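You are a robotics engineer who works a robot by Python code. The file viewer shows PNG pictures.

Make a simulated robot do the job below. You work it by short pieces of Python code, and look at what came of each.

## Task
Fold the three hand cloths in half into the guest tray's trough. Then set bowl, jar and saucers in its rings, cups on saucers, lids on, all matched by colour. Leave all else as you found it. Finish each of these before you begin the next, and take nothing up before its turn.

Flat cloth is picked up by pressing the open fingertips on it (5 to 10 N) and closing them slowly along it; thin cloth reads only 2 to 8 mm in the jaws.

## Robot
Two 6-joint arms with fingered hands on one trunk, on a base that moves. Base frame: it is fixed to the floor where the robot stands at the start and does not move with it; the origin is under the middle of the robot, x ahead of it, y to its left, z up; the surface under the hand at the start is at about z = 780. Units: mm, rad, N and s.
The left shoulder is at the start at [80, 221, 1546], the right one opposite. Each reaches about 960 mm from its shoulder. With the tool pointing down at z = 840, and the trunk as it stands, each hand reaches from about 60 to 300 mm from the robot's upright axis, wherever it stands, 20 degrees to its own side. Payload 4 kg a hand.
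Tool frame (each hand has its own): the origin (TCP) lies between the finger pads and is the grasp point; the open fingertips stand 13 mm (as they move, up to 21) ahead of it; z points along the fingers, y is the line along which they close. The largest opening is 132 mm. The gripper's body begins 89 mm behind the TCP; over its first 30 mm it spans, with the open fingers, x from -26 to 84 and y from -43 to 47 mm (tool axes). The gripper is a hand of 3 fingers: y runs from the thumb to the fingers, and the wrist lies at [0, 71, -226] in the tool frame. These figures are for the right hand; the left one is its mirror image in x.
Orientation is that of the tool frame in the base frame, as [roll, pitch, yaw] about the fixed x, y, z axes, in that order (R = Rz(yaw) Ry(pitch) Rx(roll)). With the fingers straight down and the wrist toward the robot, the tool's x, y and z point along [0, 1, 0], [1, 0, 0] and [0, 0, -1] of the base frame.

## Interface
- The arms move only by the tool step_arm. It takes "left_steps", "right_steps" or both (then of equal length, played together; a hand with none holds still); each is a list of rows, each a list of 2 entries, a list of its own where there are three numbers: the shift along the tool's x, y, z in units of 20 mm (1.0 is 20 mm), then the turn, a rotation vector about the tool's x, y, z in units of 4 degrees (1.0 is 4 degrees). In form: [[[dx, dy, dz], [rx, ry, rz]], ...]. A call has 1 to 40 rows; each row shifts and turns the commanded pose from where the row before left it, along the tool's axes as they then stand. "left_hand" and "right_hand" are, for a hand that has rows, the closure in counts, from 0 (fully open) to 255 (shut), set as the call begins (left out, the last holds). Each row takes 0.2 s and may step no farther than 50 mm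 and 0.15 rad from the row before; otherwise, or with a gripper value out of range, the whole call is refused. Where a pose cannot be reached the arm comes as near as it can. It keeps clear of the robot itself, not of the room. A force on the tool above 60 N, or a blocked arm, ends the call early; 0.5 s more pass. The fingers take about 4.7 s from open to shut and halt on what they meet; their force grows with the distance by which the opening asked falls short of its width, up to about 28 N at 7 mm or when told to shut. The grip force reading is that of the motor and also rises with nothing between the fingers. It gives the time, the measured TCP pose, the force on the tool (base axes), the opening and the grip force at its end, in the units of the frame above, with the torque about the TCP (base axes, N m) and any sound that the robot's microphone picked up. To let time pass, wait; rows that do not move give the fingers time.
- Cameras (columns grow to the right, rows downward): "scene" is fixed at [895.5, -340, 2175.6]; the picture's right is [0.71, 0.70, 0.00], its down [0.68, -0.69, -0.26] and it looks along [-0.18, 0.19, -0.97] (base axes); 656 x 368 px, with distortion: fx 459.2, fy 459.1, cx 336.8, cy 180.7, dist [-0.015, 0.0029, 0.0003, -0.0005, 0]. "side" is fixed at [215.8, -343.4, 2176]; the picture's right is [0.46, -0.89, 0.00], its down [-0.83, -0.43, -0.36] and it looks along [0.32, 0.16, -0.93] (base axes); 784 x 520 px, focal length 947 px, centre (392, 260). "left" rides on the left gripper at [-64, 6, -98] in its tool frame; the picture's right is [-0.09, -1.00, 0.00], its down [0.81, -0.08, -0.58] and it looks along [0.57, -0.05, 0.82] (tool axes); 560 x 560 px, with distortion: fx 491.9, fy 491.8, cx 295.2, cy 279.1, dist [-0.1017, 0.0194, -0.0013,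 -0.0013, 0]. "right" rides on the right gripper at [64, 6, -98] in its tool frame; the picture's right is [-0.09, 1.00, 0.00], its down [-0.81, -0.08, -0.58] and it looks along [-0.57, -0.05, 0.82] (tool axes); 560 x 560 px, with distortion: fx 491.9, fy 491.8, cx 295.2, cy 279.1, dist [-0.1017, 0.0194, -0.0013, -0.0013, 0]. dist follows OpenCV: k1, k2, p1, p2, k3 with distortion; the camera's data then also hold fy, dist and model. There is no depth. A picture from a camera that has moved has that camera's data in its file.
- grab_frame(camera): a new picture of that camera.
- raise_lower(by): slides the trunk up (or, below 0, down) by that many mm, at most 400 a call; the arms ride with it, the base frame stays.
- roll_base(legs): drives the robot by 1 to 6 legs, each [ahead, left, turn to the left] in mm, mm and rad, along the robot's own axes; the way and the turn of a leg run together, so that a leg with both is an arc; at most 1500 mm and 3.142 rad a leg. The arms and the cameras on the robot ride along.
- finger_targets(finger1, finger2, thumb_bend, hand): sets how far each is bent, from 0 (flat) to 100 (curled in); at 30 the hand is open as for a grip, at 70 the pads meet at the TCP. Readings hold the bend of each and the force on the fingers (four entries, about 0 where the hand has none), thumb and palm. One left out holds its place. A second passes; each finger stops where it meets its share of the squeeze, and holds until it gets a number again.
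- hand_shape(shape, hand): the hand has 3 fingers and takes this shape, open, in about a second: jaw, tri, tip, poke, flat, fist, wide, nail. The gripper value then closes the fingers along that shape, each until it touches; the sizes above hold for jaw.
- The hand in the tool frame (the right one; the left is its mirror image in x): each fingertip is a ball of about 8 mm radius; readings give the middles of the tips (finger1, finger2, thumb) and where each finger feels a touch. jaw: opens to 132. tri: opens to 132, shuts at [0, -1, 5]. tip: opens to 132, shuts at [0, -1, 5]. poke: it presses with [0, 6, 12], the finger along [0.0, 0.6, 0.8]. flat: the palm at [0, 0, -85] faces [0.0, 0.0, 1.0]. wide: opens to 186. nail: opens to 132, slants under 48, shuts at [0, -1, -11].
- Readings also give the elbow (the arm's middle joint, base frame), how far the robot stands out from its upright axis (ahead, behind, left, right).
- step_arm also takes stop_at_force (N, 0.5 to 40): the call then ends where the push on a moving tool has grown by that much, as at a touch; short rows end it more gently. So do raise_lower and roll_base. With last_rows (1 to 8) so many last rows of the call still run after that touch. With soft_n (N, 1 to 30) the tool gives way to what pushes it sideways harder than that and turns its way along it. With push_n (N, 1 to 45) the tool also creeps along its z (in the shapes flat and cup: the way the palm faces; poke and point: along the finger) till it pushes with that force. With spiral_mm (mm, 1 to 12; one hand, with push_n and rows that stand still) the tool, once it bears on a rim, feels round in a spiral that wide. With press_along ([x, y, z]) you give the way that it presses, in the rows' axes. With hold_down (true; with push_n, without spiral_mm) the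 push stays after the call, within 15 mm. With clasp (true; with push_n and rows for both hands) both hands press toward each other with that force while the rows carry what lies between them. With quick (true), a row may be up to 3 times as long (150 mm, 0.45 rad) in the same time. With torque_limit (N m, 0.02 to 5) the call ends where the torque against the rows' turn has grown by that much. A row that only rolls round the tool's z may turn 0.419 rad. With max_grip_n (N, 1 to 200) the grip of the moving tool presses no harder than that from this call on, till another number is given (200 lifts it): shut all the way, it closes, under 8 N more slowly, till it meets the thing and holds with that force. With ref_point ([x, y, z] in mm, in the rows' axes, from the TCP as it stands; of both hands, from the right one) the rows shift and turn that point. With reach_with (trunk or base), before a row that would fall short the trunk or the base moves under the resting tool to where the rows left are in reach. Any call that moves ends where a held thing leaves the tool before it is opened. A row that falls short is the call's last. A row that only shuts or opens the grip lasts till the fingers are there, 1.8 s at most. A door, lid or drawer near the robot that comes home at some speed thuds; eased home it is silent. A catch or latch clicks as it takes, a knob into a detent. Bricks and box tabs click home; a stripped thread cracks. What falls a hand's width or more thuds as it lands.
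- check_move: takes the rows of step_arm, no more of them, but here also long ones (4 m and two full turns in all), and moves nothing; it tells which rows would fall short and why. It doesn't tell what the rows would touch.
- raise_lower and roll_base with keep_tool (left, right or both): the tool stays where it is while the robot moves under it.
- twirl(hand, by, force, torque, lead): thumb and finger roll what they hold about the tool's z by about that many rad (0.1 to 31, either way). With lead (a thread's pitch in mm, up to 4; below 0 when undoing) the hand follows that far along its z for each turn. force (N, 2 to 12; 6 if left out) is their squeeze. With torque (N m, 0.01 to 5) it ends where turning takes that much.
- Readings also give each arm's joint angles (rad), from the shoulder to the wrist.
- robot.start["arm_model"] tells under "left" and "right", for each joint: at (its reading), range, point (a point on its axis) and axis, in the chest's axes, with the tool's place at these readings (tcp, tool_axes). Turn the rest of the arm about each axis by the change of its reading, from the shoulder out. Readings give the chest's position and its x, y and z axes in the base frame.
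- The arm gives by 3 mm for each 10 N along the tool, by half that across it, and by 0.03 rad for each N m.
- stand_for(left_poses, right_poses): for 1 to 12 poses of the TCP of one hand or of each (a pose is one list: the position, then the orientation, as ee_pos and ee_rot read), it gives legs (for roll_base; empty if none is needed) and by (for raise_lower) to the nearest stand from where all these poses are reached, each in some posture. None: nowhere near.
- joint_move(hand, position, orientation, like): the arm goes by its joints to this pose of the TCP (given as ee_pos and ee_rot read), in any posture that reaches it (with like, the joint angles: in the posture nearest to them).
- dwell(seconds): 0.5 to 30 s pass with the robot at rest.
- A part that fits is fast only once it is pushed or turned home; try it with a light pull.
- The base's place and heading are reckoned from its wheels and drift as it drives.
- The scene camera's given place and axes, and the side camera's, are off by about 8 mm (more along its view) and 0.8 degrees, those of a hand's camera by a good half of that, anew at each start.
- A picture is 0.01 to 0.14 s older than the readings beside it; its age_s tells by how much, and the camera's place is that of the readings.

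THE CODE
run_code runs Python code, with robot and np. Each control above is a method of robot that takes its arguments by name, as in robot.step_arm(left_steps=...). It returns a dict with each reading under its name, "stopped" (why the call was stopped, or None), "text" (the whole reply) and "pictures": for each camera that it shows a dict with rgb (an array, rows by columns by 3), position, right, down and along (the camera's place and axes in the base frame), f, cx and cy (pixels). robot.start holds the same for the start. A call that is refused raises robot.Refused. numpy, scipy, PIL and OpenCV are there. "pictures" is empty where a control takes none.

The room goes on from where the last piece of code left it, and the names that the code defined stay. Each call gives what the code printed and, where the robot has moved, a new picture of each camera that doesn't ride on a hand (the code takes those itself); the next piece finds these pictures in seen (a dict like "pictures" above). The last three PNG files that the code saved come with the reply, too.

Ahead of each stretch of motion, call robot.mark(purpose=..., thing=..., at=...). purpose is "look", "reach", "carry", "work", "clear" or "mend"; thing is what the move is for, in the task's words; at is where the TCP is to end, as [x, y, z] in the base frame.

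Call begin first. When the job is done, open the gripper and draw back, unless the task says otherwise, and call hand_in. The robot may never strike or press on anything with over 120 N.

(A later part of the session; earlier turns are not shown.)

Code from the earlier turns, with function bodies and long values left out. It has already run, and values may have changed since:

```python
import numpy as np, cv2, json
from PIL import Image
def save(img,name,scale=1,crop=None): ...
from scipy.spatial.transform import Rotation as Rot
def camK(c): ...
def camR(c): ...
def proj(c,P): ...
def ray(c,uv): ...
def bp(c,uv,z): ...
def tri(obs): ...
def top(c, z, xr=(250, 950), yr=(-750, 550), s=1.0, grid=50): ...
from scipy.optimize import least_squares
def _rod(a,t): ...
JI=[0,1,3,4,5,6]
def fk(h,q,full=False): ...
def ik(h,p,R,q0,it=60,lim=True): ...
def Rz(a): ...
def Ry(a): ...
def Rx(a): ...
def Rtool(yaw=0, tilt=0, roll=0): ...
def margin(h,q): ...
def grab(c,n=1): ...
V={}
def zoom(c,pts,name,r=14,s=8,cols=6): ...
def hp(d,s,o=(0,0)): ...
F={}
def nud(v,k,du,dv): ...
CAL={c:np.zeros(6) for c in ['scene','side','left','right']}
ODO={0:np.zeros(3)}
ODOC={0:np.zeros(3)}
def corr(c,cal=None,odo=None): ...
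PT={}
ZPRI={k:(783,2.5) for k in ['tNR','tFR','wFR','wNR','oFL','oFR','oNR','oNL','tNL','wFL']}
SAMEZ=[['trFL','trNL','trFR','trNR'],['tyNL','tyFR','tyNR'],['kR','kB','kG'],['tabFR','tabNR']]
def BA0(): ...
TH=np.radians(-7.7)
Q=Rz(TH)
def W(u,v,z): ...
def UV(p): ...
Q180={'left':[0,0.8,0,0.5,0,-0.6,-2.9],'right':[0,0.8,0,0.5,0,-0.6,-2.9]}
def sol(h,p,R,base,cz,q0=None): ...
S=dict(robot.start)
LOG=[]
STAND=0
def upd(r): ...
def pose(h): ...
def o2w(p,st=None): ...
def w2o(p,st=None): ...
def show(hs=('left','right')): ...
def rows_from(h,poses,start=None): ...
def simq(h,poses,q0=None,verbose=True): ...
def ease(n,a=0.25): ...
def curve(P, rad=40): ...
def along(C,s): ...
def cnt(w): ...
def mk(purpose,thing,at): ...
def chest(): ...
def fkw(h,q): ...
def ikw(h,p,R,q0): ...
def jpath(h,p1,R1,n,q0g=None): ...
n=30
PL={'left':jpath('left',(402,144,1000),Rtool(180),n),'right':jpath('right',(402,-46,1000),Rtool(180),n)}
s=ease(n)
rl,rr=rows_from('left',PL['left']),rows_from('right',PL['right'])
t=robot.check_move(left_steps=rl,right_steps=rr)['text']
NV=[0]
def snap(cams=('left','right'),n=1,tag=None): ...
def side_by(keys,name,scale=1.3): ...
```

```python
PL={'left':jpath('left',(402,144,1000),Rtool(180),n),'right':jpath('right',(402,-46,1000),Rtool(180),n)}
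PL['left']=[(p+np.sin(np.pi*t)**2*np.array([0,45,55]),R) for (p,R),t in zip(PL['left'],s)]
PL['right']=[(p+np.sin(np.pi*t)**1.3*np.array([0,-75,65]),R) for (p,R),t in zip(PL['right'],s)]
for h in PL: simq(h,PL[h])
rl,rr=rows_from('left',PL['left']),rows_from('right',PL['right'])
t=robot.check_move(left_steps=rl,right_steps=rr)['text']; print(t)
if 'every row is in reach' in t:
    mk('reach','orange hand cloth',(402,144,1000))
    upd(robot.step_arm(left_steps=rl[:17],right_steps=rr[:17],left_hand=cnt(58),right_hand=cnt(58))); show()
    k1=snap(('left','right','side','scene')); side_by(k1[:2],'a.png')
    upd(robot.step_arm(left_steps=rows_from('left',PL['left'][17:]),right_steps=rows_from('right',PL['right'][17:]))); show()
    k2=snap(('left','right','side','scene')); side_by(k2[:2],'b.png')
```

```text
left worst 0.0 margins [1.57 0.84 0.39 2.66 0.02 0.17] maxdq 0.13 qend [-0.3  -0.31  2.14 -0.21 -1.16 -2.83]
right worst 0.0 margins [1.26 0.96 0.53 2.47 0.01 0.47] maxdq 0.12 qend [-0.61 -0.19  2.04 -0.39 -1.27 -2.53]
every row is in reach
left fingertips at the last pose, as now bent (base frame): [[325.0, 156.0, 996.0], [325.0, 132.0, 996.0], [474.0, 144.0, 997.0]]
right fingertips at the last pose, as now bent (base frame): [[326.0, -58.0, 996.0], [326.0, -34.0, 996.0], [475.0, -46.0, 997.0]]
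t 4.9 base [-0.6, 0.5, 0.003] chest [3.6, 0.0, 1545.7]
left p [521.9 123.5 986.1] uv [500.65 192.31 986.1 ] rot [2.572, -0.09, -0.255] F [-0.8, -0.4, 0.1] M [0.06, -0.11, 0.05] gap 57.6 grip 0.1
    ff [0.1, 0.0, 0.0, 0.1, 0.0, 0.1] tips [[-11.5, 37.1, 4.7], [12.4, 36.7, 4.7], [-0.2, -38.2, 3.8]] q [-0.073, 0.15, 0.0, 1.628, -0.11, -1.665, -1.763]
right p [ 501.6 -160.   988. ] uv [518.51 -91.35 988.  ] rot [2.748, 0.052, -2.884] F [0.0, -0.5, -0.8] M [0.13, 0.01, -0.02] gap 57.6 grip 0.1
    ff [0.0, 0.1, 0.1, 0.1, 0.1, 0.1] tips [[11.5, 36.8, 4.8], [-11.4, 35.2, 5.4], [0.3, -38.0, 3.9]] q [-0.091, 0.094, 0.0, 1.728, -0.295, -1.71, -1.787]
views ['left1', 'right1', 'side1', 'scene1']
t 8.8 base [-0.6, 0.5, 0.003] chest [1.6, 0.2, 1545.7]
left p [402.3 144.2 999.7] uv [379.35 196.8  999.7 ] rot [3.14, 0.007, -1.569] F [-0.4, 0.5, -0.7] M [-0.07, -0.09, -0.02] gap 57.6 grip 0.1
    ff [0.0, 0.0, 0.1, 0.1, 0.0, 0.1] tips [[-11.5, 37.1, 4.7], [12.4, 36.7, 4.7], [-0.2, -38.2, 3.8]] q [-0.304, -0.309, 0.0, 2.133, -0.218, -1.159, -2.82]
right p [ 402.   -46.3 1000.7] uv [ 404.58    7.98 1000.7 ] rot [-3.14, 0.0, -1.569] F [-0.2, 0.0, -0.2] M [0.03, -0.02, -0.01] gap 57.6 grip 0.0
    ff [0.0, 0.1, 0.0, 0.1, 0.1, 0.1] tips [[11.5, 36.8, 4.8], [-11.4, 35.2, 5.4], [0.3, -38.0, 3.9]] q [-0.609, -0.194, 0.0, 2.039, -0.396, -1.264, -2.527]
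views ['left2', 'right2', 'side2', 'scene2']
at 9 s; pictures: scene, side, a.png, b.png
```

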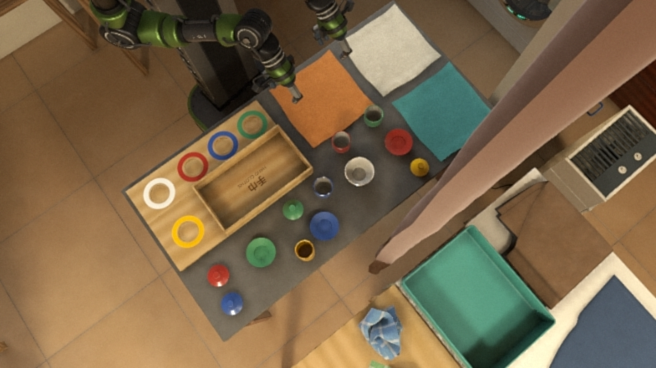

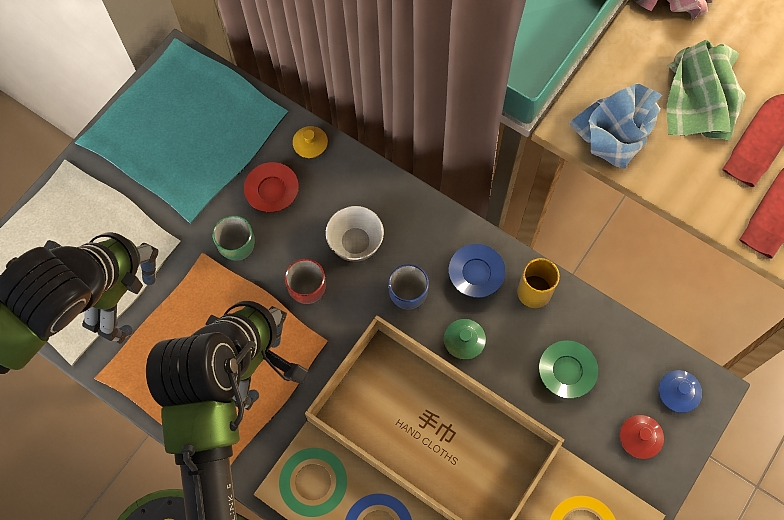

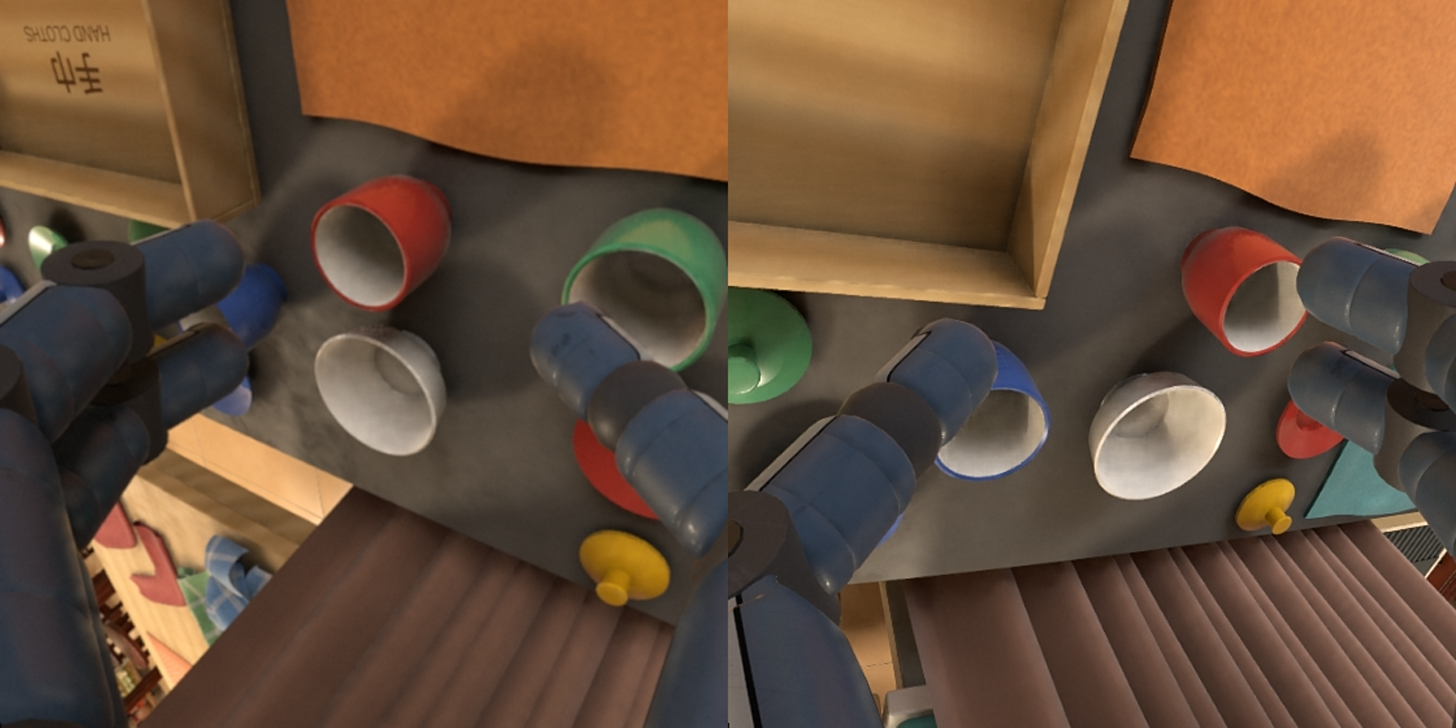

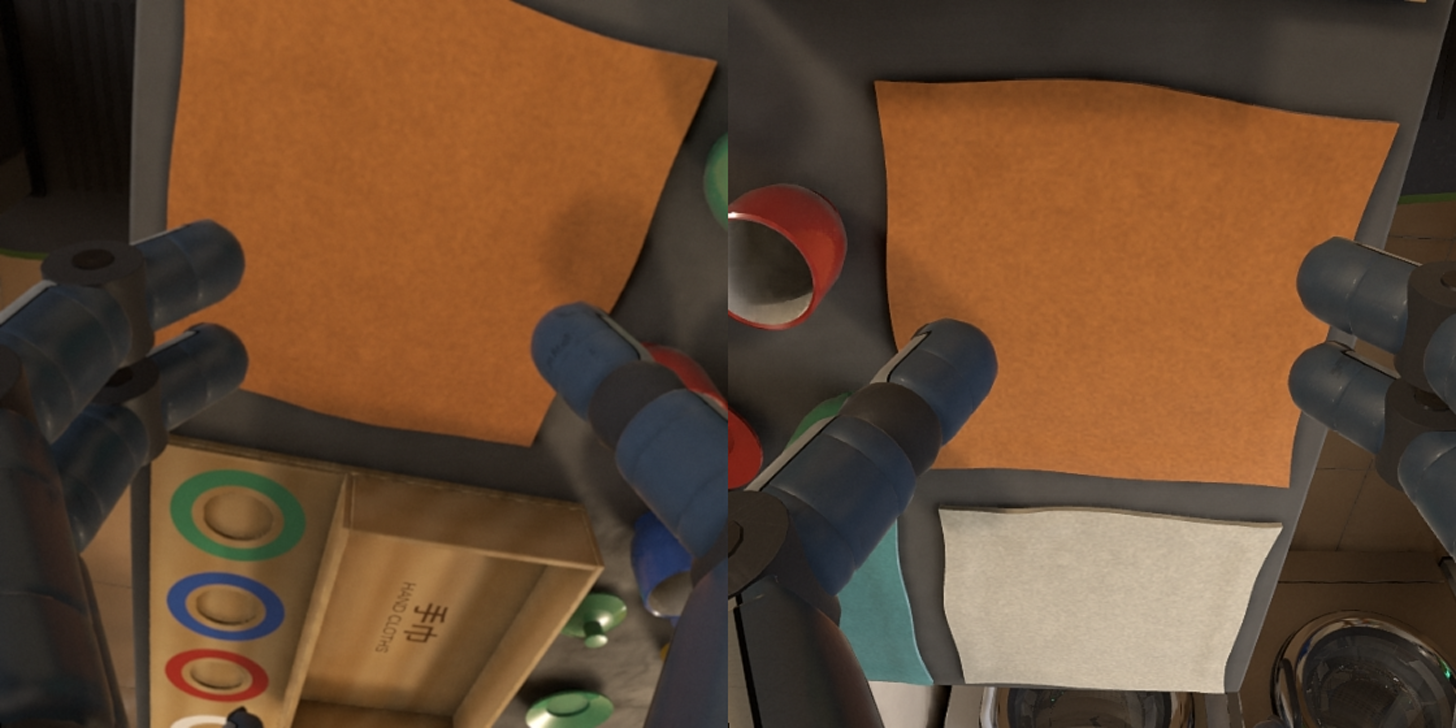

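```python
F['left1']=hp(dict(oFR=(302,114),kY=(613,595)),1.3)
F['right1']=hp(dict(oFR=(1130-728,157),oFL=(1426-728,234),trFL=(1045-728,309),kY=(1282-728,525),tFR=(1306-728,518),kG=(740-728,374)),1.3)
F['left2']=hp(dict(oFL=(717,60),oFR=(530,446),trFL=(603,567),trNL=(345,527),kG=(596,642)),1.3)
F['right2']=hp(dict(oFR=(875-728,81),oNR=(1399-728,123),oNL=(1288-728,487),wFR=(939-728,509),wNR=(1283-728,526),wFL=(966-728,684),wNL=(1224-728,693),tNL=(934-728,684)),1.3)
F['side2']=dict(tNL=(75.5,143.5),tFL=(177,38),wFL=(65,159))
F['scene2']=dict(tNL=(449,62),wFL=(441.5,55.5),wNL=(395,3))
def zoomall(vs,name,r=14,s=7,cols=7):
    tiles=[]
    for v in vs:
        for k,(u,w) in F[v].items():
            M=np.array([[s,0,r*s-u*s],[0,s,r*s-w*s]],float)
            t=cv2.warpAffine(V[v]['rgb'],M,(2*r*s,2*r*s),flags=cv2.INTER_CUBIC)
            cv2.drawMarker(t,(r*s,r*s),(255,0,255),cv2.MARKER_CROSS,9,1)
            cv2.putText(t,'%s %s'%(v,k),(2,12),cv2.FONT_HERSHEY_SIMPLEX,0.45,(0,255,255),1)
            cv2.rectangle(t,(0,0),(2*r*s-1,2*r*s-1),(0,0,0),1); tiles.append(t)
    while len(tiles)%cols: tiles.append(np.zeros_like(tiles[0]))
    Image.fromarray(np.vstack([np.hstack(tiles[i:i+cols]) for i in range(0,len(tiles),cols)])).save(name)
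zoomall(['left1','right1','left2','right2','side2','scene2'],'z1.png')
```

```text
at 9 s; pictures: z1.png
```

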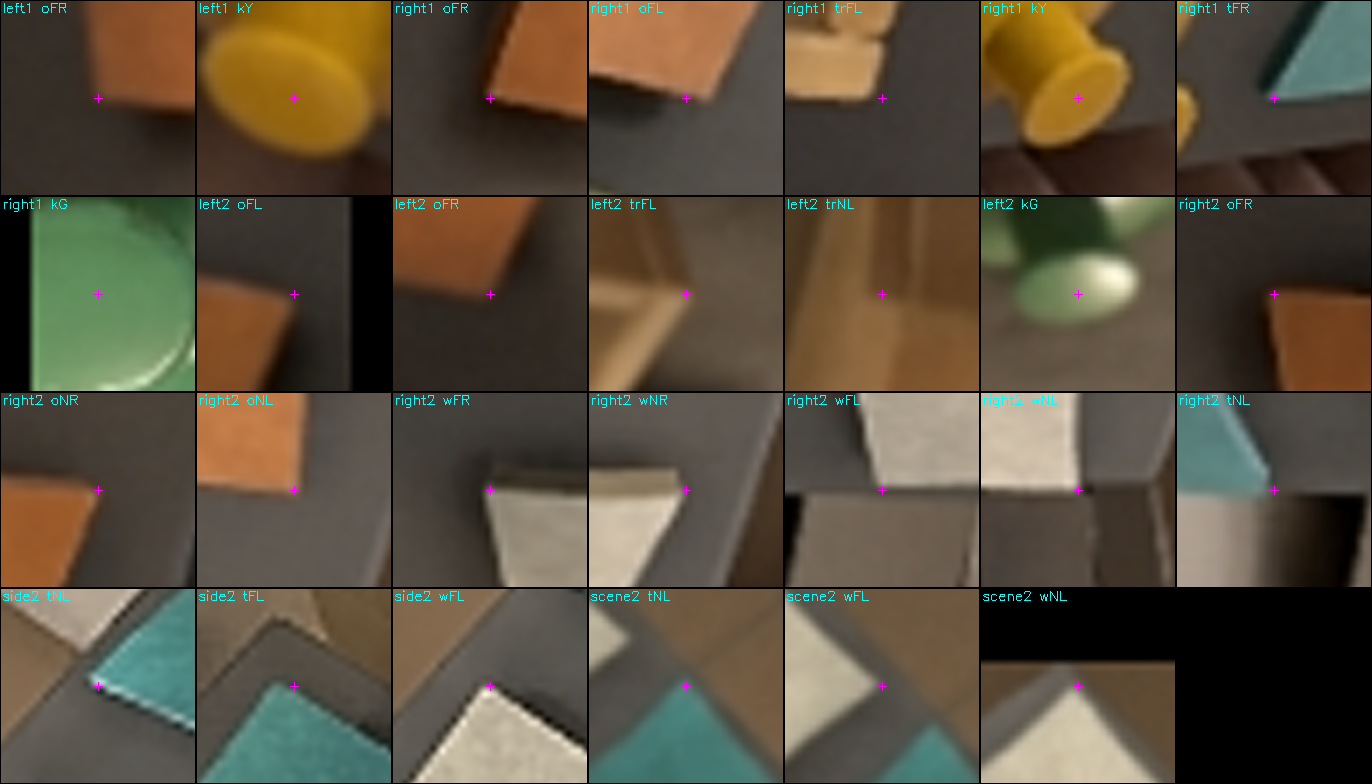

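```python
nud('left1','oFR',-0.3,0.3);nud('left1','kY',-1,-0.8);nud('right1','oFR',-0.3,0);nud('right1','oFL',3.3,0.5);nud('right1','trFL',-1.7,0.2);nud('right1','kY',-0.3,-0.3);nud('right1','tFR',-1.5,0.2)
del F['right1']['kG']
nud('left2','oFL',0,-0.3);nud('left2','oFR',0.2,0.3);nud('left2','trFL',0.8,-0.5);nud('left2','trNL',-1.7,0.5);nud('left2','kG',-0.3,-0.5)
nud('right2','oFR',-1,-0.5);nud('right2','oNR',0,-0.3);nud('right2','oNL',0.5,0.2);nud('right2','wFR',-0.3,-0.3);nud('right2','wNR',-0.3,0.4);nud('right2','wFL',-0.3,-0.5);nud('right2','wNL',0,0);nud('right2','tNL',-1.5,0)
nud('side2','tNL',-1,-1);nud('side2','tFL',-2.5,-0.6);nud('side2','wFL',-0.5,-0.2);nud('scene2','tNL',-0.2,-1);nud('scene2','wFL',-0.3,-0.1);nud('scene2','wNL',-0.3,-0.2)
ZPRI.update(wNL=(783,2.5),tFL=(783,2.5))
BA0()
np.set_printoptions(precision=1,suppress=True,linewidth=160)
for c in CAL: print(c,CAL[c][:3],np.degrees(CAL[c][3:]).round(2).tolist())
for k in PT: print(k,UV(PT[k]),[(v,(proj(corr(V[v]),PT[k])[0]-F[v][k]).round(1).tolist()) for v in F if k in F[v]])
def topuv(c,z,ur,vr,s=1.0,grid=50):
    us=np.arange(ur[1],ur[0],-1/s); vs=np.arange(vr[1],vr[0],-1/s)
    X,Y=np.meshgrid(us,vs,indexing='ij')
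    uv=proj(c,np.c_[X.ravel(),Y.ravel(),np.full(X.size,z)]@Q.T).astype(np.float32)
    im=cv2.remap(c['rgb'],uv[:,0].reshape(X.shape),uv[:,1].reshape(X.shape),cv2.INTER_CUBIC)
    if grid:
        ov=im.copy()
        gu=range(int(np.ceil(ur[0]/grid)*grid),int(ur[1]),grid); gv=range(int(np.ceil(vr[0]/grid)*grid),int(vr[1]),grid)
        for x in gu: r=int(round((ur[1]-x)*s)); cv2.line(ov,(0,r),(im.shape[1],r),(255,255,255),1)
        for y in gv: r=int(round((vr[1]-y)*s)); cv2.line(ov,(r,0),(r,im.shape[0]),(255,255,255),1)
        im=cv2.addWeighted(im,0.78,ov,0.22,0)
        for x in gu: r=int(round((ur[1]-x)*s)); cv2.putText(im,str(x),(0,r),cv2.FONT_HERSHEY_SIMPLEX,0.4,(255,255,0),1)
        for y in gv: r=int(round((vr[1]-y)*s)); cv2.putText(im,str(y),(r-12,12),cv2.FONT_HERSHEY_SIMPLEX,0.4,(255,255,0),1)
    return im
save(topuv(corr(V['side2']),792,(250,850),(-600,580),1.2),'t_side.png')
save(topuv(corr(V['scene2']),792,(250,850),(-600,580),1.2),'t_scene.png')
```

```text
cost 20.607410004377762
scene [-2.   1.   2.4] [0.9, -0.01, -0.27]
side [ 0.4 -1.3  3. ] [0.23, 0.45, -0.2]
left [ 0.  -0.5 -4.8] [-0.01, 0.09, 0.05]
right [-7.1 -4.3  0.5] [-0.28, -0.3, 0.23]
kB [ 755.1 -472.   811.4] [('side0', [-0.1, 0.4]), ('scene0', [0.1, -0.0]), ('right0', [0.6, 0.2])]
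kG [ 641.3 -165.5  811.4] [('side0', [-0.0, 0.1]), ('scene0', [0.1, 0.3]), ('left2', [-0.2, -0.5])]
kR [ 664.4 -458.8  811.4] [('side0', [-0.2, 0.3]), ('scene0', [0.3, 0.1]), ('right0', [0.4, 0.5])]
kY [778.7 227.4 810.6] [('side0', [0.2, 0.2]), ('scene0', [-0.5, -0.5]), ('left1', [0.8, 0.5]), ('right1', [-0.7, 0.5])]
oFL [526.2 252.5 784.5] [('side0', [-0.1, -0.1]), ('left0', [-0.1, -0.1]), ('right1', [-0.2, -0.0]), ('left2', [-0.2, -0.0])]
oFR [522.3   3.9 784.5] [('side0', [0.1, -0.3]), ('scene0', [-0.0, -0.3]), ('left1', [0.3, 0.1]), ('right1', [-0.3, -0.0]), ('left2', [-0.9, 0.1]), ('right2', [0.1, 0.0])]
oNL [274.6 259.5 783.1] [('side0', [-0.1, -0.2]), ('scene0', [-0.2, 0.2]), ('right2', [0.2, -0.2])]
oNR [271.4  10.5 783.5] [('side0', [0.1, 0.1]), ('scene0', [-0.2, -0.1]), ('right2', [-0.3, 0.3])]
tFR [806.3 294.6 782.8] [('side0', [0.1, -0.0]), ('scene0', [0.0, -0.1]), ('right1', [0.2, -0.2])]
tNL [558.2 547.7 783.7] [('left0', [-0.6, -0.2]), ('right2', [0.7, 0.4]), ('side2', [0.0, 0.1]), ('scene2', [0.0, -0.0])]
tNR [554.5 299.3 784.1] [('side0', [-0.2, 0.1]), ('scene0', [0.3, 0.2]), ('left0', [-0.0, -0.2])]
tabFR [ 827.7 -554.2  779.5] [('side0', [0.0, -0.2]), ('scene0', [-0.4, -0.2])]
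tabNR [ 260.6 -553.7  779.5] [('scene0', [-0.0, 0.0])]
trFL [584.6 -43.5 836.8] [('side0', [0.1, 0.1]), ('scene0', [-0.1, 0.1]), ('right1', [0.3, -0.3]), ('left2', [0.5, -0.0])]
trFR [ 585.9 -366.5  836.8] [('side0', [0.5, -1.9]), ('right0', [-1.2, -0.1])]
trNL [407.9 -43.1 836.8] [('side0', [-0.1, 0.3]), ('scene0', [0.6, 0.5]), ('left2', [0.1, 0.1])]
trNR [ 409.3 -364.8  836.8] [('scene0', [-0.0, -0.0])]
tyFR [ 586.  -541.5  789.4] [('side0', [-0.0, -0.1]), ('scene0', [-0.6, -0.1]), ('right0', [0.1, -0.1])]
tyNL [277.  -44.3 789.4] [('side0', [-0.2, -0.0]), ('scene0', [-0.2, 0.6])]
tyNR [ 275.5 -541.6  789.4] [('scene0', [-0.0, 0.0])]
wFL [526.1 541.4 783.8] [('left0', [-0.2, 0.1]), ('right2', [-0.3, -0.3]), ('side2', [-0.1, 0.1]), ('scene2', [-0.1, -0.2])]
wFR [521.8 292.4 783.3] [('side0', [0.2, -0.2]), ('scene0', [0.4, -0.3]), ('left0', [0.3, 0.1]), ('right2', [0.2, -0.7])]
wNR [271.  298.4 785.1] [('side0', [-0.0, 0.1]), ('scene0', [0.4, 0.0]), ('right2', [0.1, -0.3])]
tFL [810.  541.4 783. ] [('side2', [-0.0, -0.0])]
wNL [274.3 548.6 783.5] [('right2', [-0.1, -0.2]), ('scene2', [0.0, -0.1])]
at 9 s; pictures: t_side.png, t_scene.png
```

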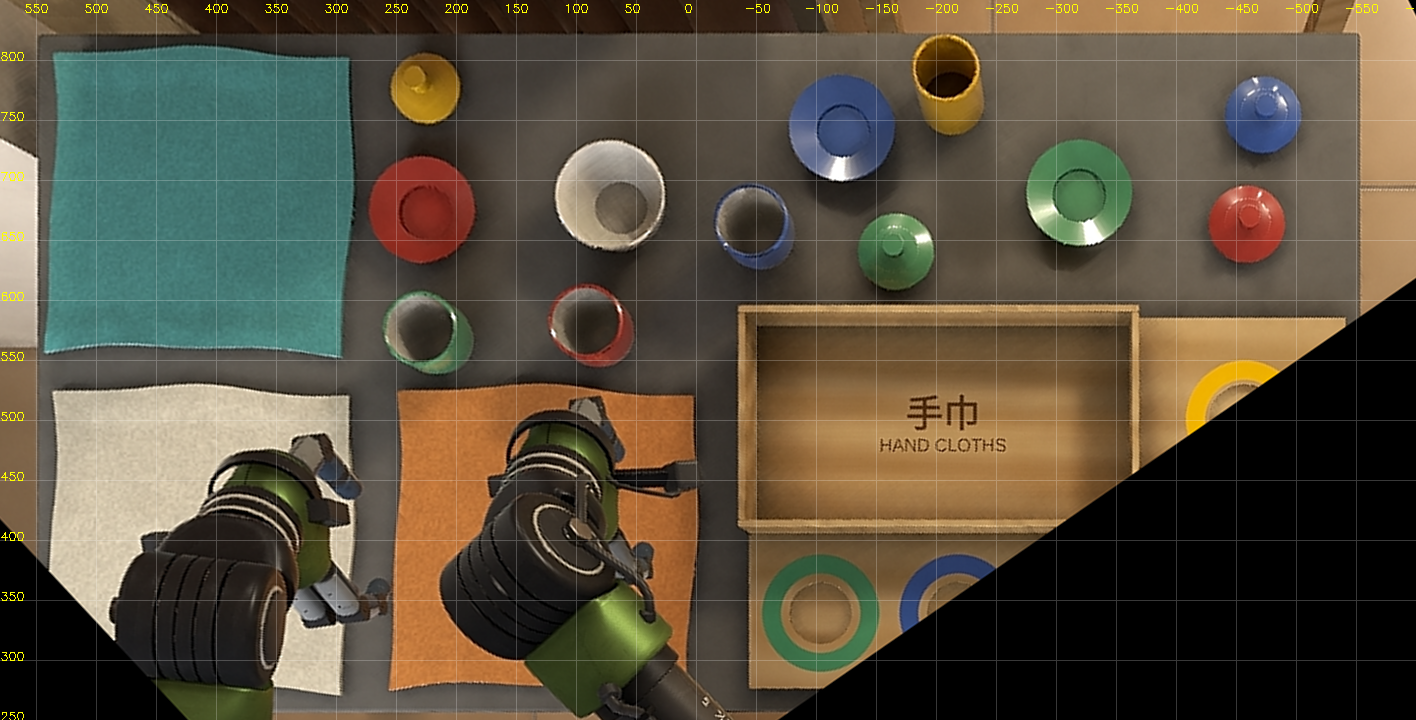

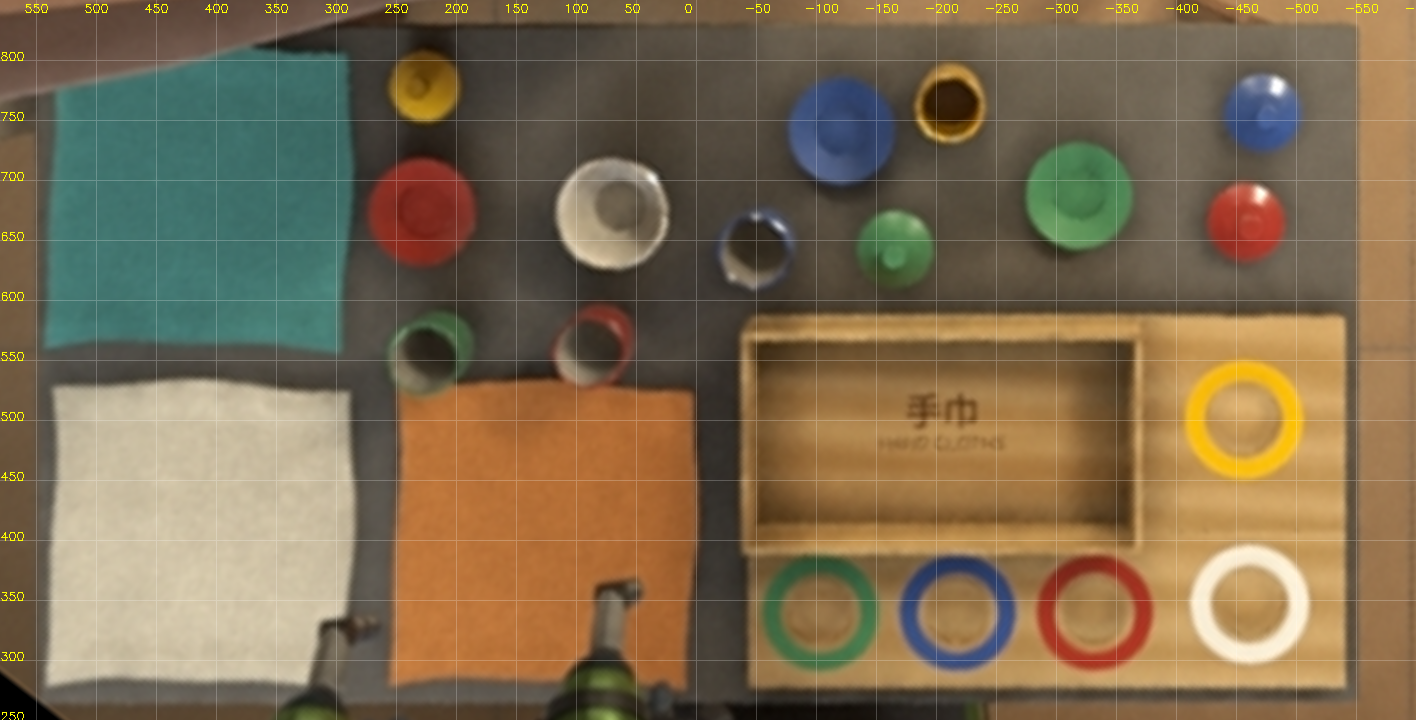

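```python
def drive_to(u,v,**kw):
    global STAND
    b=S['robot x, y, heading']; tgt=w2o(W(u,v,0)); th1=TH-ODO[STAND][2]
    d=Rz(-b[2])@(tgt-np.array([b[0],b[1],0])); dth=th1-b[2]
    if abs(dth)<0.012: dth=0.0
    d=Rz(-dth/2)@d/np.sinc(dth/2/np.pi)
    print('leg',d[:2],dth)
    r=upd(robot.roll_base(legs=[[float(d[0]),float(d[1]),float(dth)]],**kw))
    b=S['robot x, y, heading']; c=np.array([b[0],b[1],0.]); cw=o2w(c); th=ODO[STAND][2]
    STAND=max(ODO)+1; ODOC[STAND]=c; ODO[STAND]=np.r_[(cw-c)[:2],th]
    return r
mk('reach','orange hand cloth',W(400,221,904))
drive_to(0,78); show()
k3=snap(('left','right','side'))
upd(robot.raise_lower(by=-96)); show()
k4=snap(('left','right','side')); side_by(k3[:2],'a.png'); side_by(k4[:2],'b.png')
```

```text
leg [ 6.  77.4] -0.13739035240356337
t 10.7 base [13.8, 76.9, -0.138] chest [13.3, 75.4, 1545.7]
left p [429.9 163.  999.3] uv [404.2 219.1 999.3] rot [-3.142, 0.002, -1.709] F [-0.2, 0.4, -0.9] M [-0.09, -0.05, -0.03] gap 57.6 grip 0.1
    ff [0.1, 0.0, 0.0, 0.1, 0.0, 0.0] tips [[-11.5, 37.1, 4.7], [12.4, 36.7, 4.7], [-0.2, -38.2, 3.8]] q [-0.3, -0.311, 0.0, 2.133, -0.211, -1.155, -2.822]
right p [ 402.9  -25.3 1000.3] uv [ 402.7   28.9 1000.3] rot [-3.14, 0.0, -1.707] F [0.0, 0.0, 0.2] M [0.01, 0.01, -0.03] gap 57.6 grip 0.0
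    ff [0.0, 0.0, 0.0, 0.0, 0.0, 0.0] tips [[11.5, 36.8, 4.8], [-11.4, 35.2, 5.4], [0.3, -38.0, 3.9]] q [-0.611, -0.195, 0.0, 2.04, -0.398, -1.264, -2.525]
views ['left3', 'right3', 'side3']
t 12.6 base [13.8, 76.7, -0.138] chest [13.2, 76.6, 1449.6]
left p [430.1 163.5 903.9] uv [404.3 219.7 903.9] rot [-3.142, 0.002, -1.709] F [-0.5, 0.3, -0.9] M [-0.05, -0.09, 0.0] gap 57.6 grip 0.1
    ff [0.0, 0.1, 0.1, 0.1, 0.0, 0.1] tips [[-11.5, 37.1, 4.7], [12.4, 36.7, 4.7], [-0.2, -38.2, 3.8]] q [-0.3, -0.311, 0.0, 2.135, -0.211, -1.155, -2.822]
right p [402.7 -24.2 904.9] uv [402.3  30.  904.9] rot [-3.14, 0.0, -1.707] F [-0.1, -0.3, 0.2] M [0.04, -0.01, -0.01] gap 57.6 grip 0.0
    ff [0.0, 0.1, 0.0, 0.0, 0.1, 0.0] tips [[11.5, 36.8, 4.8], [-11.4, 35.2, 5.4], [0.3, -38.0, 3.9]] q [-0.613, -0.195, 0.0, 2.04, -0.398, -1.265, -2.525]
views ['left4', 'right4', 'side4']
at 13 s; pictures: scene, side, a.png, b.png
```

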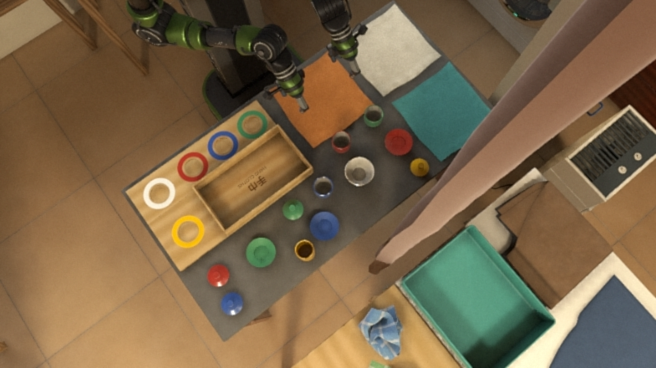

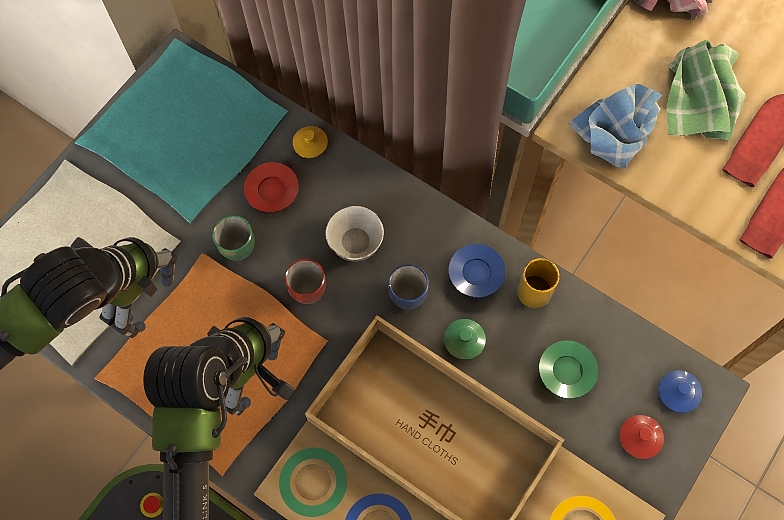

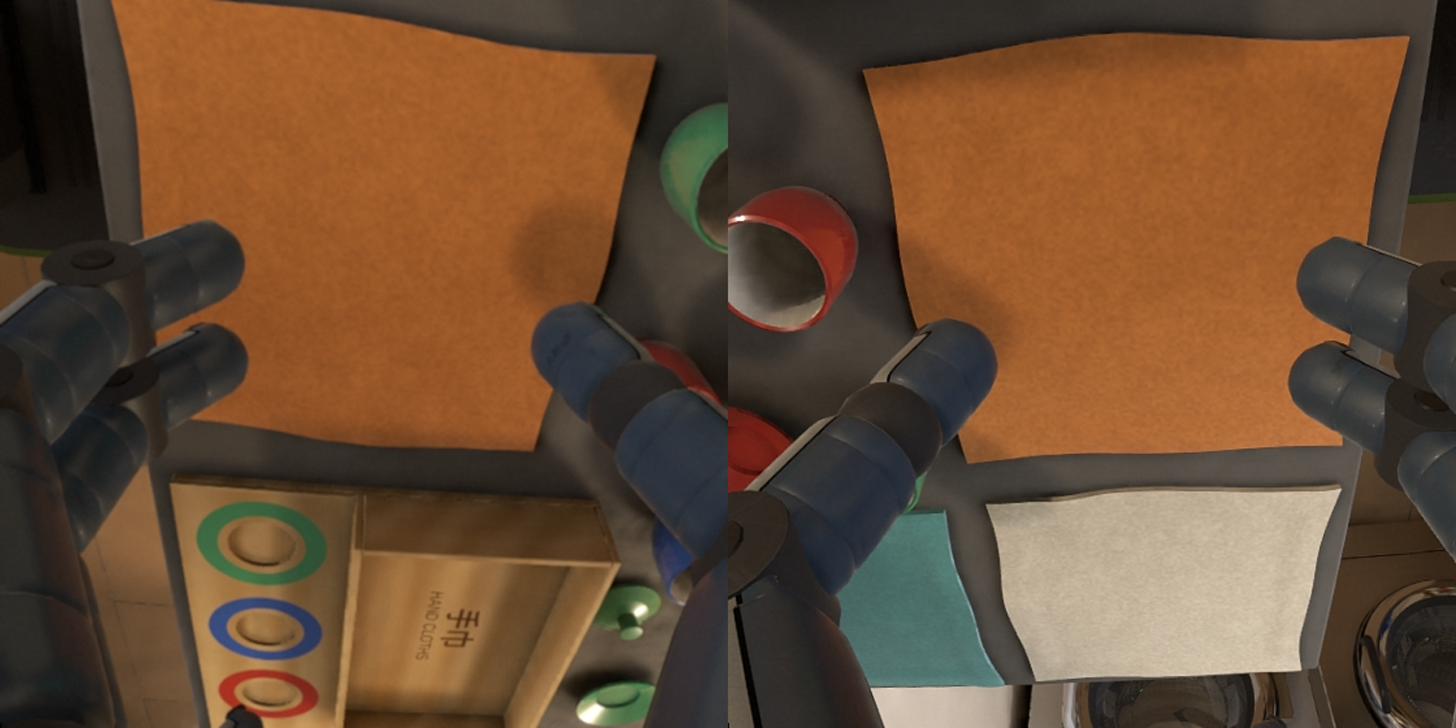

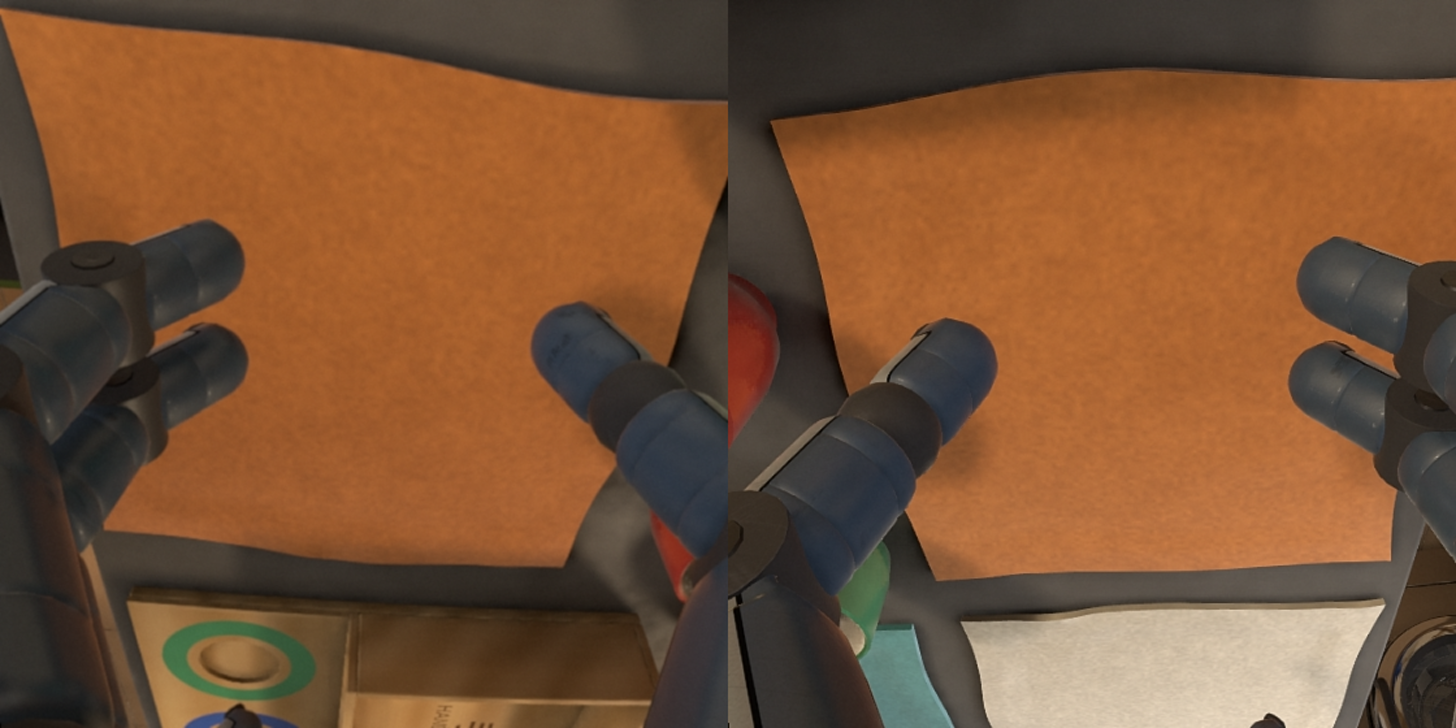

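```python
from scipy.ndimage import map_coordinates, gaussian_filter1d
from scipy.sparse import lil_matrix
CI={}; E={}
def circ_pts(c4,n=72):
    a=np.arange(n)*2*np.pi/n; return np.c_[c4[0]+c4[3]*np.cos(a),c4[1]+c4[3]*np.sin(a),np.full(n,c4[2])],a
def finger_mask(v):
    d=V[v]
    if d['name'] not in('left','right'): return None
    return d.get('mask')
def edges(v,c4,w=5,n=72,thr=10,sign=None,arc=None):
    c=corr(V[v]); P,a=circ_pts(c4,n); uv=proj(c,P)
    P2,_=circ_pts(np.r_[c4[:3],c4[3]+0.5],n); t=np.roll(uv,-1,0)-np.roll(uv,1,0); nr=np.c_[t[:,1],-t[:,0]]; nr/=np.linalg.norm(nr,axis=1,keepdims=True)+1e-9
    g=((proj(c,P2)-uv)*nr).sum(1)*2; nr*=np.sign(g)[:,None]; g=np.abs(g)
    H,Wd=c['rgb'].shape[:2]; im=c['rgb'].astype(float); ss=np.arange(-w,w+.01,0.25); out=[]
    for i in range(n):
        if not(w+2<uv[i,0]<Wd-w-3 and w+2<uv[i,1]<H-w-3): continue
        if arc is not None and not arc(a[i]): continue
        tt=np.array([-nr[i,1],nr[i,0]]); pr=0
        for o in(-1,0,1):
            q=uv[i]+ss[:,None]*nr[i]+o*tt*0.8
            pr=pr+np.stack([map_coordinates(im[:,:,k],[q[:,1],q[:,0]],order=1) for k in range(3)],1)/3
        d=gaussian_filter1d(pr,2.5,axis=0,order=1,mode='nearest')*4
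        m=np.linalg.norm(d,axis=1) if sign is None else d@np.array(sign,float)/np.linalg.norm(sign)
        j=np.argmax(m)
        if j<2 or j>len(ss)-3 or m[j]<thr: continue
        dj=(m[j-1]-m[j+1])/(2*(m[j-1]-2*m[j]+m[j+1])-1e-9)
        out.append(np.r_[uv[i]+(ss[j]+dj*0.25)*nr[i],g[i],ss[j]+dj*0.25])
    return np.array(out).reshape(-1,4)
def camrays(v,uv):
    K,d=camK(V[v]); nn=cv2.undistortPointsIter(np.array(uv,float).reshape(-1,1,2),K,d,None,None,(cv2.TERM_CRITERIA_COUNT|cv2.TERM_CRITERIA_EPS,50,1e-9)).reshape(-1,2)
    return np.c_[nn,np.ones(len(nn))]
def cres(c,rays,g,c4):
    D=rays@np.array([c['right'],c['down'],c['along']]); t=(c4[2]-c['position'][2])/D[:,2]; P=c['position'][:2]+D[:,:2]*t[:,None]
    return (np.linalg.norm(P-c4[:2],axis=1)-c4[3])*g
def ransac(v,e,c4,tol=0.8,free=(0,1,3),it=150,rtol=4):
    # keep the edge points that fit one circle near c4
    if len(e)<8: return e[:0]
    c=corr(V[v]); P=bp(c,e[:,:2],c4[2])[:,:2]; best=None; rs=np.random.RandomState(0)
    for k in range(it):
        i=rs.choice(len(P),3,replace=False); A=np.c_[2*P[i],np.ones(3)]
        if abs(np.linalg.det(A))<1e-3: continue
        x=np.linalg.solve(A,(P[i]**2).sum(1)); r=np.sqrt(max(1e-6,x[2]+x[0]**2+x[1]**2))
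        if abs(r-c4[3])>rtol: continue
        ok=np.abs(np.linalg.norm(P-x[:2],axis=1)-r)*e[:,2]<tol
        if best is None or ok.sum()>best.sum(): best=ok
    return e[best] if best is not None else e[:0]
def addE(v,name,w=5,minn=14,tol=0.8,rtol=4,**kw):
    e=ransac(v,edges(v,CI[name],w,**kw),CI[name],tol,rtol=rtol)
    if len(e)>=minn: E.setdefault(v,{})[name]=(e,camrays(v,e[:,:2]))
    elif v in E and name in E[v]: del E[v][name]
    return len(e)
CSAME=[]  # (list of circle names, index, sigma)
CPRI={}   # name -> (index,value,sigma) list
def BA(cal=True,stands=None,pts=True,circs=None,views=None,verbose=True):
    cams=list(CAL) if cal else []
    sts=[s for s in ODO if s>0] if stands is None else list(stands)
    vF=[v for v in F if views is None or v in views]; vE=[v for v in E if views is None or v in views]
    names=sorted({k for v in vF for k in F[v]}) if pts else []
    for v in vF:
        for k in F[v]:
            if k not in PT: PT[k]=bp(corr(V[v]),F[v][k],790)[0]
    cn=sorted({k for v in vE for k in E[v]}) if circs is None else list(circs)
    idx={}; x0=[]
    def add(key,val): idx[key]=(len(x0),len(x0)+len(val)); x0.extend(val)
    sc=np.array([1,1,1,.002,.002,.002]); so=np.array([1,1,.002])
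    for c in cams: add(('c',c),CAL[c]/sc)
    for s_ in sts: add(('o',s_),ODO[s_]/so)
    for k in names: add(('p',k),PT[k])
    for k in cn: add(('r',k),CI[k])
    def unpack(x):
        g=lambda key:x[idx[key][0]:idx[key][1]]
        return ({**CAL,**{c:g(('c',c))*sc for c in cams}},{**ODO,**{s_:g(('o',s_))*so for s_ in sts}},{**PT,**{k:g(('p',k)) for k in names}},{**CI,**{k:g(('r',k)) for k in cn}})
    odo0={k:v.copy() for k,v in ODO.items()}; ci0={k:CI[k].copy() for k in cn}
    def res(x,dep=None):
        ca,od,pt,ci=unpack(x); r=[]; cc={}
        def put(val,keys):
            r.append(np.atleast_1d(val))
            if dep is not None: dep.append((len(r[-1]),keys))
        for v in set(vF)|set(vE): cc[v]=corr(V[v],ca,od)
        for v in vF:
            ks=list(F[v]); 
            if not ks: continue
            e=(proj(cc[v],[pt[k] for k in ks])-np.array([F[v][k] for k in ks]))/(0.5 if v[0]=='s' else 0.8)
            for k,ee in zip(ks,e): put(ee,[('c',V[v]['name']),('o',V[v]['stand']),('p',k)])
        for v in vE:
            for k,(e,rays) in E[v].items(): put(cres(cc[v],rays,e[:,2],ci[k])/(1.2 if v[0]=='s' else 1.8),[('c',V[v]['name']),('o',V[v]['stand']),('r',k)])
        for c in cams: put(ca[c]/(np.array([6,6,12,.011,.011,.011]) if c[0]=='s' else np.array([4,4,5,.006,.006,.006])),[('c',c)])
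        for s_ in sts: put((od[s_]-odo0[s_])/np.array([15,15,0.02]),[('o',s_)])
        for k in names:
            if k in ZPRI: put((pt[k][2]-ZPRI[k][0])/ZPRI[k][1],[('p',k)])
        if names:
            for g in SAMEZ:
                z=np.array([pt[k][2] for k in g]); put((z-z.mean())/0.3,[('p',k) for k in g])
        for g,i,sg in CSAME:
            g=[k for k in g if k in ci]
            if any(k in cn for k in g):
                z=np.array([ci[k][i] for k in g]); put((z-z.mean())/sg,[('r',k) for k in g])
        for k in cn:
            put((ci[k]-ci0[k])/np.array([50,50,15,10]),[('r',k)])
            for i,val,sg in CPRI.get(k,[]): put((ci[k][i]-val)/sg,[('r',k)])
        return np.concatenate(r)
    x0=np.array(x0,float); dep=[]; r0=res(x0,dep); sp=lil_matrix((len(r0),len(x0)),dtype=int); i=0
    for m,keys in dep:
        for key in keys:
            if key in idx: sp[i:i+m,idx[key][0]:idx[key][1]]=1
        i+=m
    from scipy.optimize._numdiff import approx_derivative, group_columns
    sp=sp.tocsc(); grp=group_columns(sp)
    jac=lambda x:approx_derivative(res,x,method='2-point',abs_step=1e-3,sparsity=(sp,grp)).toarray()
    s=least_squares(res,x0,jac=jac,loss='soft_l1',max_nfev=25,xtol=1e-7)
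    ca,od,pt,ci=unpack(s.x); CAL.update(ca); ODO.update(od); PT.update(pt); CI.update(ci)
    if verbose:
        print('cost',round(s.cost,1),'n',len(r0))
        for c in cams: print(c,CAL[c][:3],np.degrees(CAL[c][3:]).round(2).tolist())
        for s_ in sts: print('odo',s_,ODO[s_][:2],round(np.degrees(ODO[s_][2]),2))
def overlay(v,names=None,scale=1.3,pts=()):
    c=corr(V[v]); im=cv2.resize(c['rgb'],None,fx=scale,fy=scale,interpolation=cv2.INTER_CUBIC)
    T=lambda p:tuple(int(round(((x+0.5)*scale-0.5)*16)) for x in p)
    for k in (CI if names is None else names):
        for p in proj(c,circ_pts(CI[k],60)[0]):
            if abs(p).max()<1000: cv2.circle(im,T(p),10,(255,0,255),-1,cv2.LINE_AA,4)
        if v in E and k in E[v]:
            for p in E[v][k][0]: cv2.circle(im,T(p[:2]),12,(0,255,255),-1,cv2.LINE_AA,4)
    for P in pts:
        p=proj(c,P)[0]
        if abs(p).max()<1000: cv2.circle(im,T(p),30,(0,255,0),1,cv2.LINE_AA,4)
    return im
def overs(vs,name,names=None,scale=1.3,pts=()):
    ims=[overlay(v,names,scale,pts) for v in vs]; H=max(i.shape[0] for i in ims)
    save(np.hstack([np.pad(i,((0,H-i.shape[0]),(0,0),(0,0))) for i in ims]),name)
RINGS=dict(G=(339.5,-103),B=(339.5,-217),R=(339.5,-332),W=(346,-461),Y=(500,-456))
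for k,(u,v) in RINGS.items():
    CI['ro'+k]=np.r_[W(u,v,790),48.5]; CI['ri'+k]=np.r_[W(u,v,790),32]
    CSAME+=[(['ro'+k,'ri'+k],0,0.1),(['ro'+k,'ri'+k],1,0.1)]
CSAME+=[([p+k for p in('ro','ri') for k in RINGS],2,0.1)]
F['left3']=hp(dict(oFL=(656,55),oFR=(533,451)),1.3)
F['right3']=hp(dict(oFR=(863-728,70),oNR=(1409-728,37),oFL=(967-728,463),oNL=(1341-728,445),wFR=(986-728,505),wNR=(1341-728,489)),1.3)
F['left4']=hp(dict(oFR=(565,567)),1.3)
F['right4']=hp(dict(oFR=(771-728,121),oFL=(935-728,580),oNL=(1391-728,560),wFR=(961-728,622),wNR=(1385-728,604)),1.3)
BA()
for it in range(2):
    for v,ks in (('scene2','GBRWY'),('side2','GBY'),('right0','Y'),('left2','GBR'),('left3','GBR'),('left4','G')):
        print(v,[addE(v,p+k,w=(2.5 if v[:2]=='sc' else 4)) for k in ks for p in('ro','ri')],end=' ')
    BA()
for k in CI: print(k,UV(CI[k][:3]),CI[k][3].round(1))
for k in ['oFL','oFR','oNL','oNR','trFL','trNL','tyNL','tyFR','tabFR']: print(k,UV(PT[k]))
overs(['left3','right0'],'a.png'); overs(['left4','left2'],'b.png'); zoomall(['left3','right3','left4','right4'],'z1.png'); show()
```

```text
cost 28.1 n 225
scene [-2.4  1.5  2.1] [0.89, -0.02, -0.32]
side [ 0.5 -1.1  2.8] [0.23, 0.45, -0.25]
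left [-0.8 -0.4 -5. ] [-0.04, 0.02, -0.03]
right [-7.7 -4.4  0.1] [-0.26, -0.33, 0.19]
odo 1 [-0.4 -0.7] 0.15
scene2 [69, 72, 72, 72, 72, 72, 72, 72, 72, 72] side2 [62, 72, 26, 20, 24, 12] right0 [60, 44] left2 [72, 68, 72, 63, 72, 54] left3 [72, 58, 72, 60, 65, 58] left4 [71, 61] cost 65.7 n 2238
scene [-4.4  1.7  2.5] [0.88, -0.09, -0.31]
side [0.5 1.3 2.8] [0.14, 0.45, -0.25]
left [-0.1 -0.2 -5.4] [-0.06, 0.13, 0.03]
right [-7.4 -4.6 -0.1] [-0.24, -0.29, 0.22]
odo 1 [-0.4 -0.3] 0.13
scene2 [69, 72, 72, 72, 72, 72, 72, 72, 72, 72] side2 [62, 72, 26, 20, 24, 11] right0 [59, 45] left2 [72, 72, 72, 72, 72, 62] left3 [72, 72, 72, 72, 65, 60] left4 [71, 72] cost 68.7 n 2298
scene [-4.5  1.9  2.5] [0.88, -0.09, -0.31]
side [0.7 1.3 2.8] [0.14, 0.46, -0.25]
left [-0.1 -0.2 -5.4] [-0.06, 0.13, 0.03]
right [-7.4 -4.6 -0.1] [-0.25, -0.28, 0.23]
odo 1 [-0.4 -0.3] 0.13
roG [ 339.2 -103.6  791. ] 48.6
riG [ 339.2 -103.6  791. ] 33.2
roB [ 339.2 -217.9  791. ] 48.5
riB [ 339.2 -218.   791. ] 33.3
roR [ 339.1 -332.   791. ] 48.3
riR [ 339.1 -332.   791. ] 33.4
roW [ 346.3 -461.2  791. ] 49.1
riW [ 346.3 -461.2  791. ] 32.3
roY [ 500.3 -456.7  791.1] 48.7
riY [ 500.  -456.3  790.9] 31.3
oFL [526.5 252.2 784.4]
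oFR [522.3   3.9 784.5]
oNL [274.8 259.4 783.4]
oNR [271.3  10.4 783.3]
trFL [584.5 -43.9 836.7]
trNL [407.6 -43.4 836.7]
tyNL [276.8 -44.4 789.5]
tyFR [ 585.5 -541.8  789.5]
tabFR [ 827.  -554.6  779.5]
t 12.6 base [13.8, 76.7, -0.138] chest [13.2, 76.6, 1449.6]
left p [430.1 163.5 903.9] uv [403.7 220.2 903.9] rot [-3.142, 0.002, -1.709] F [-0.5, 0.3, -0.9] M [-0.05, -0.09, 0.0] gap 57.6 grip 0.1
    ff [0.0, 0.1, 0.1, 0.1, 0.0, 0.1] tips [[-11.5, 37.1, 4.7], [12.4, 36.7, 4.7], [-0.2, -38.2, 3.8]] q [-0.3, -0.311, 0.0, 2.135, -0.211, -1.155, -2.822]
right p [402.7 -24.2 904.9] uv [402.1  30.5 904.9] rot [-3.14, 0.0, -1.707] F [-0.1, -0.3, 0.2] M [0.04, -0.01, -0.01] gap 57.6 grip 0.0
    ff [0.0, 0.1, 0.0, 0.0, 0.1, 0.0] tips [[11.5, 36.8, 4.8], [-11.4, 35.2, 5.4], [0.3, -38.0, 3.9]] q [-0.613, -0.195, 0.0, 2.04, -0.398, -1.265, -2.525]
at 13 s; pictures: a.png, b.png, z1.png
```

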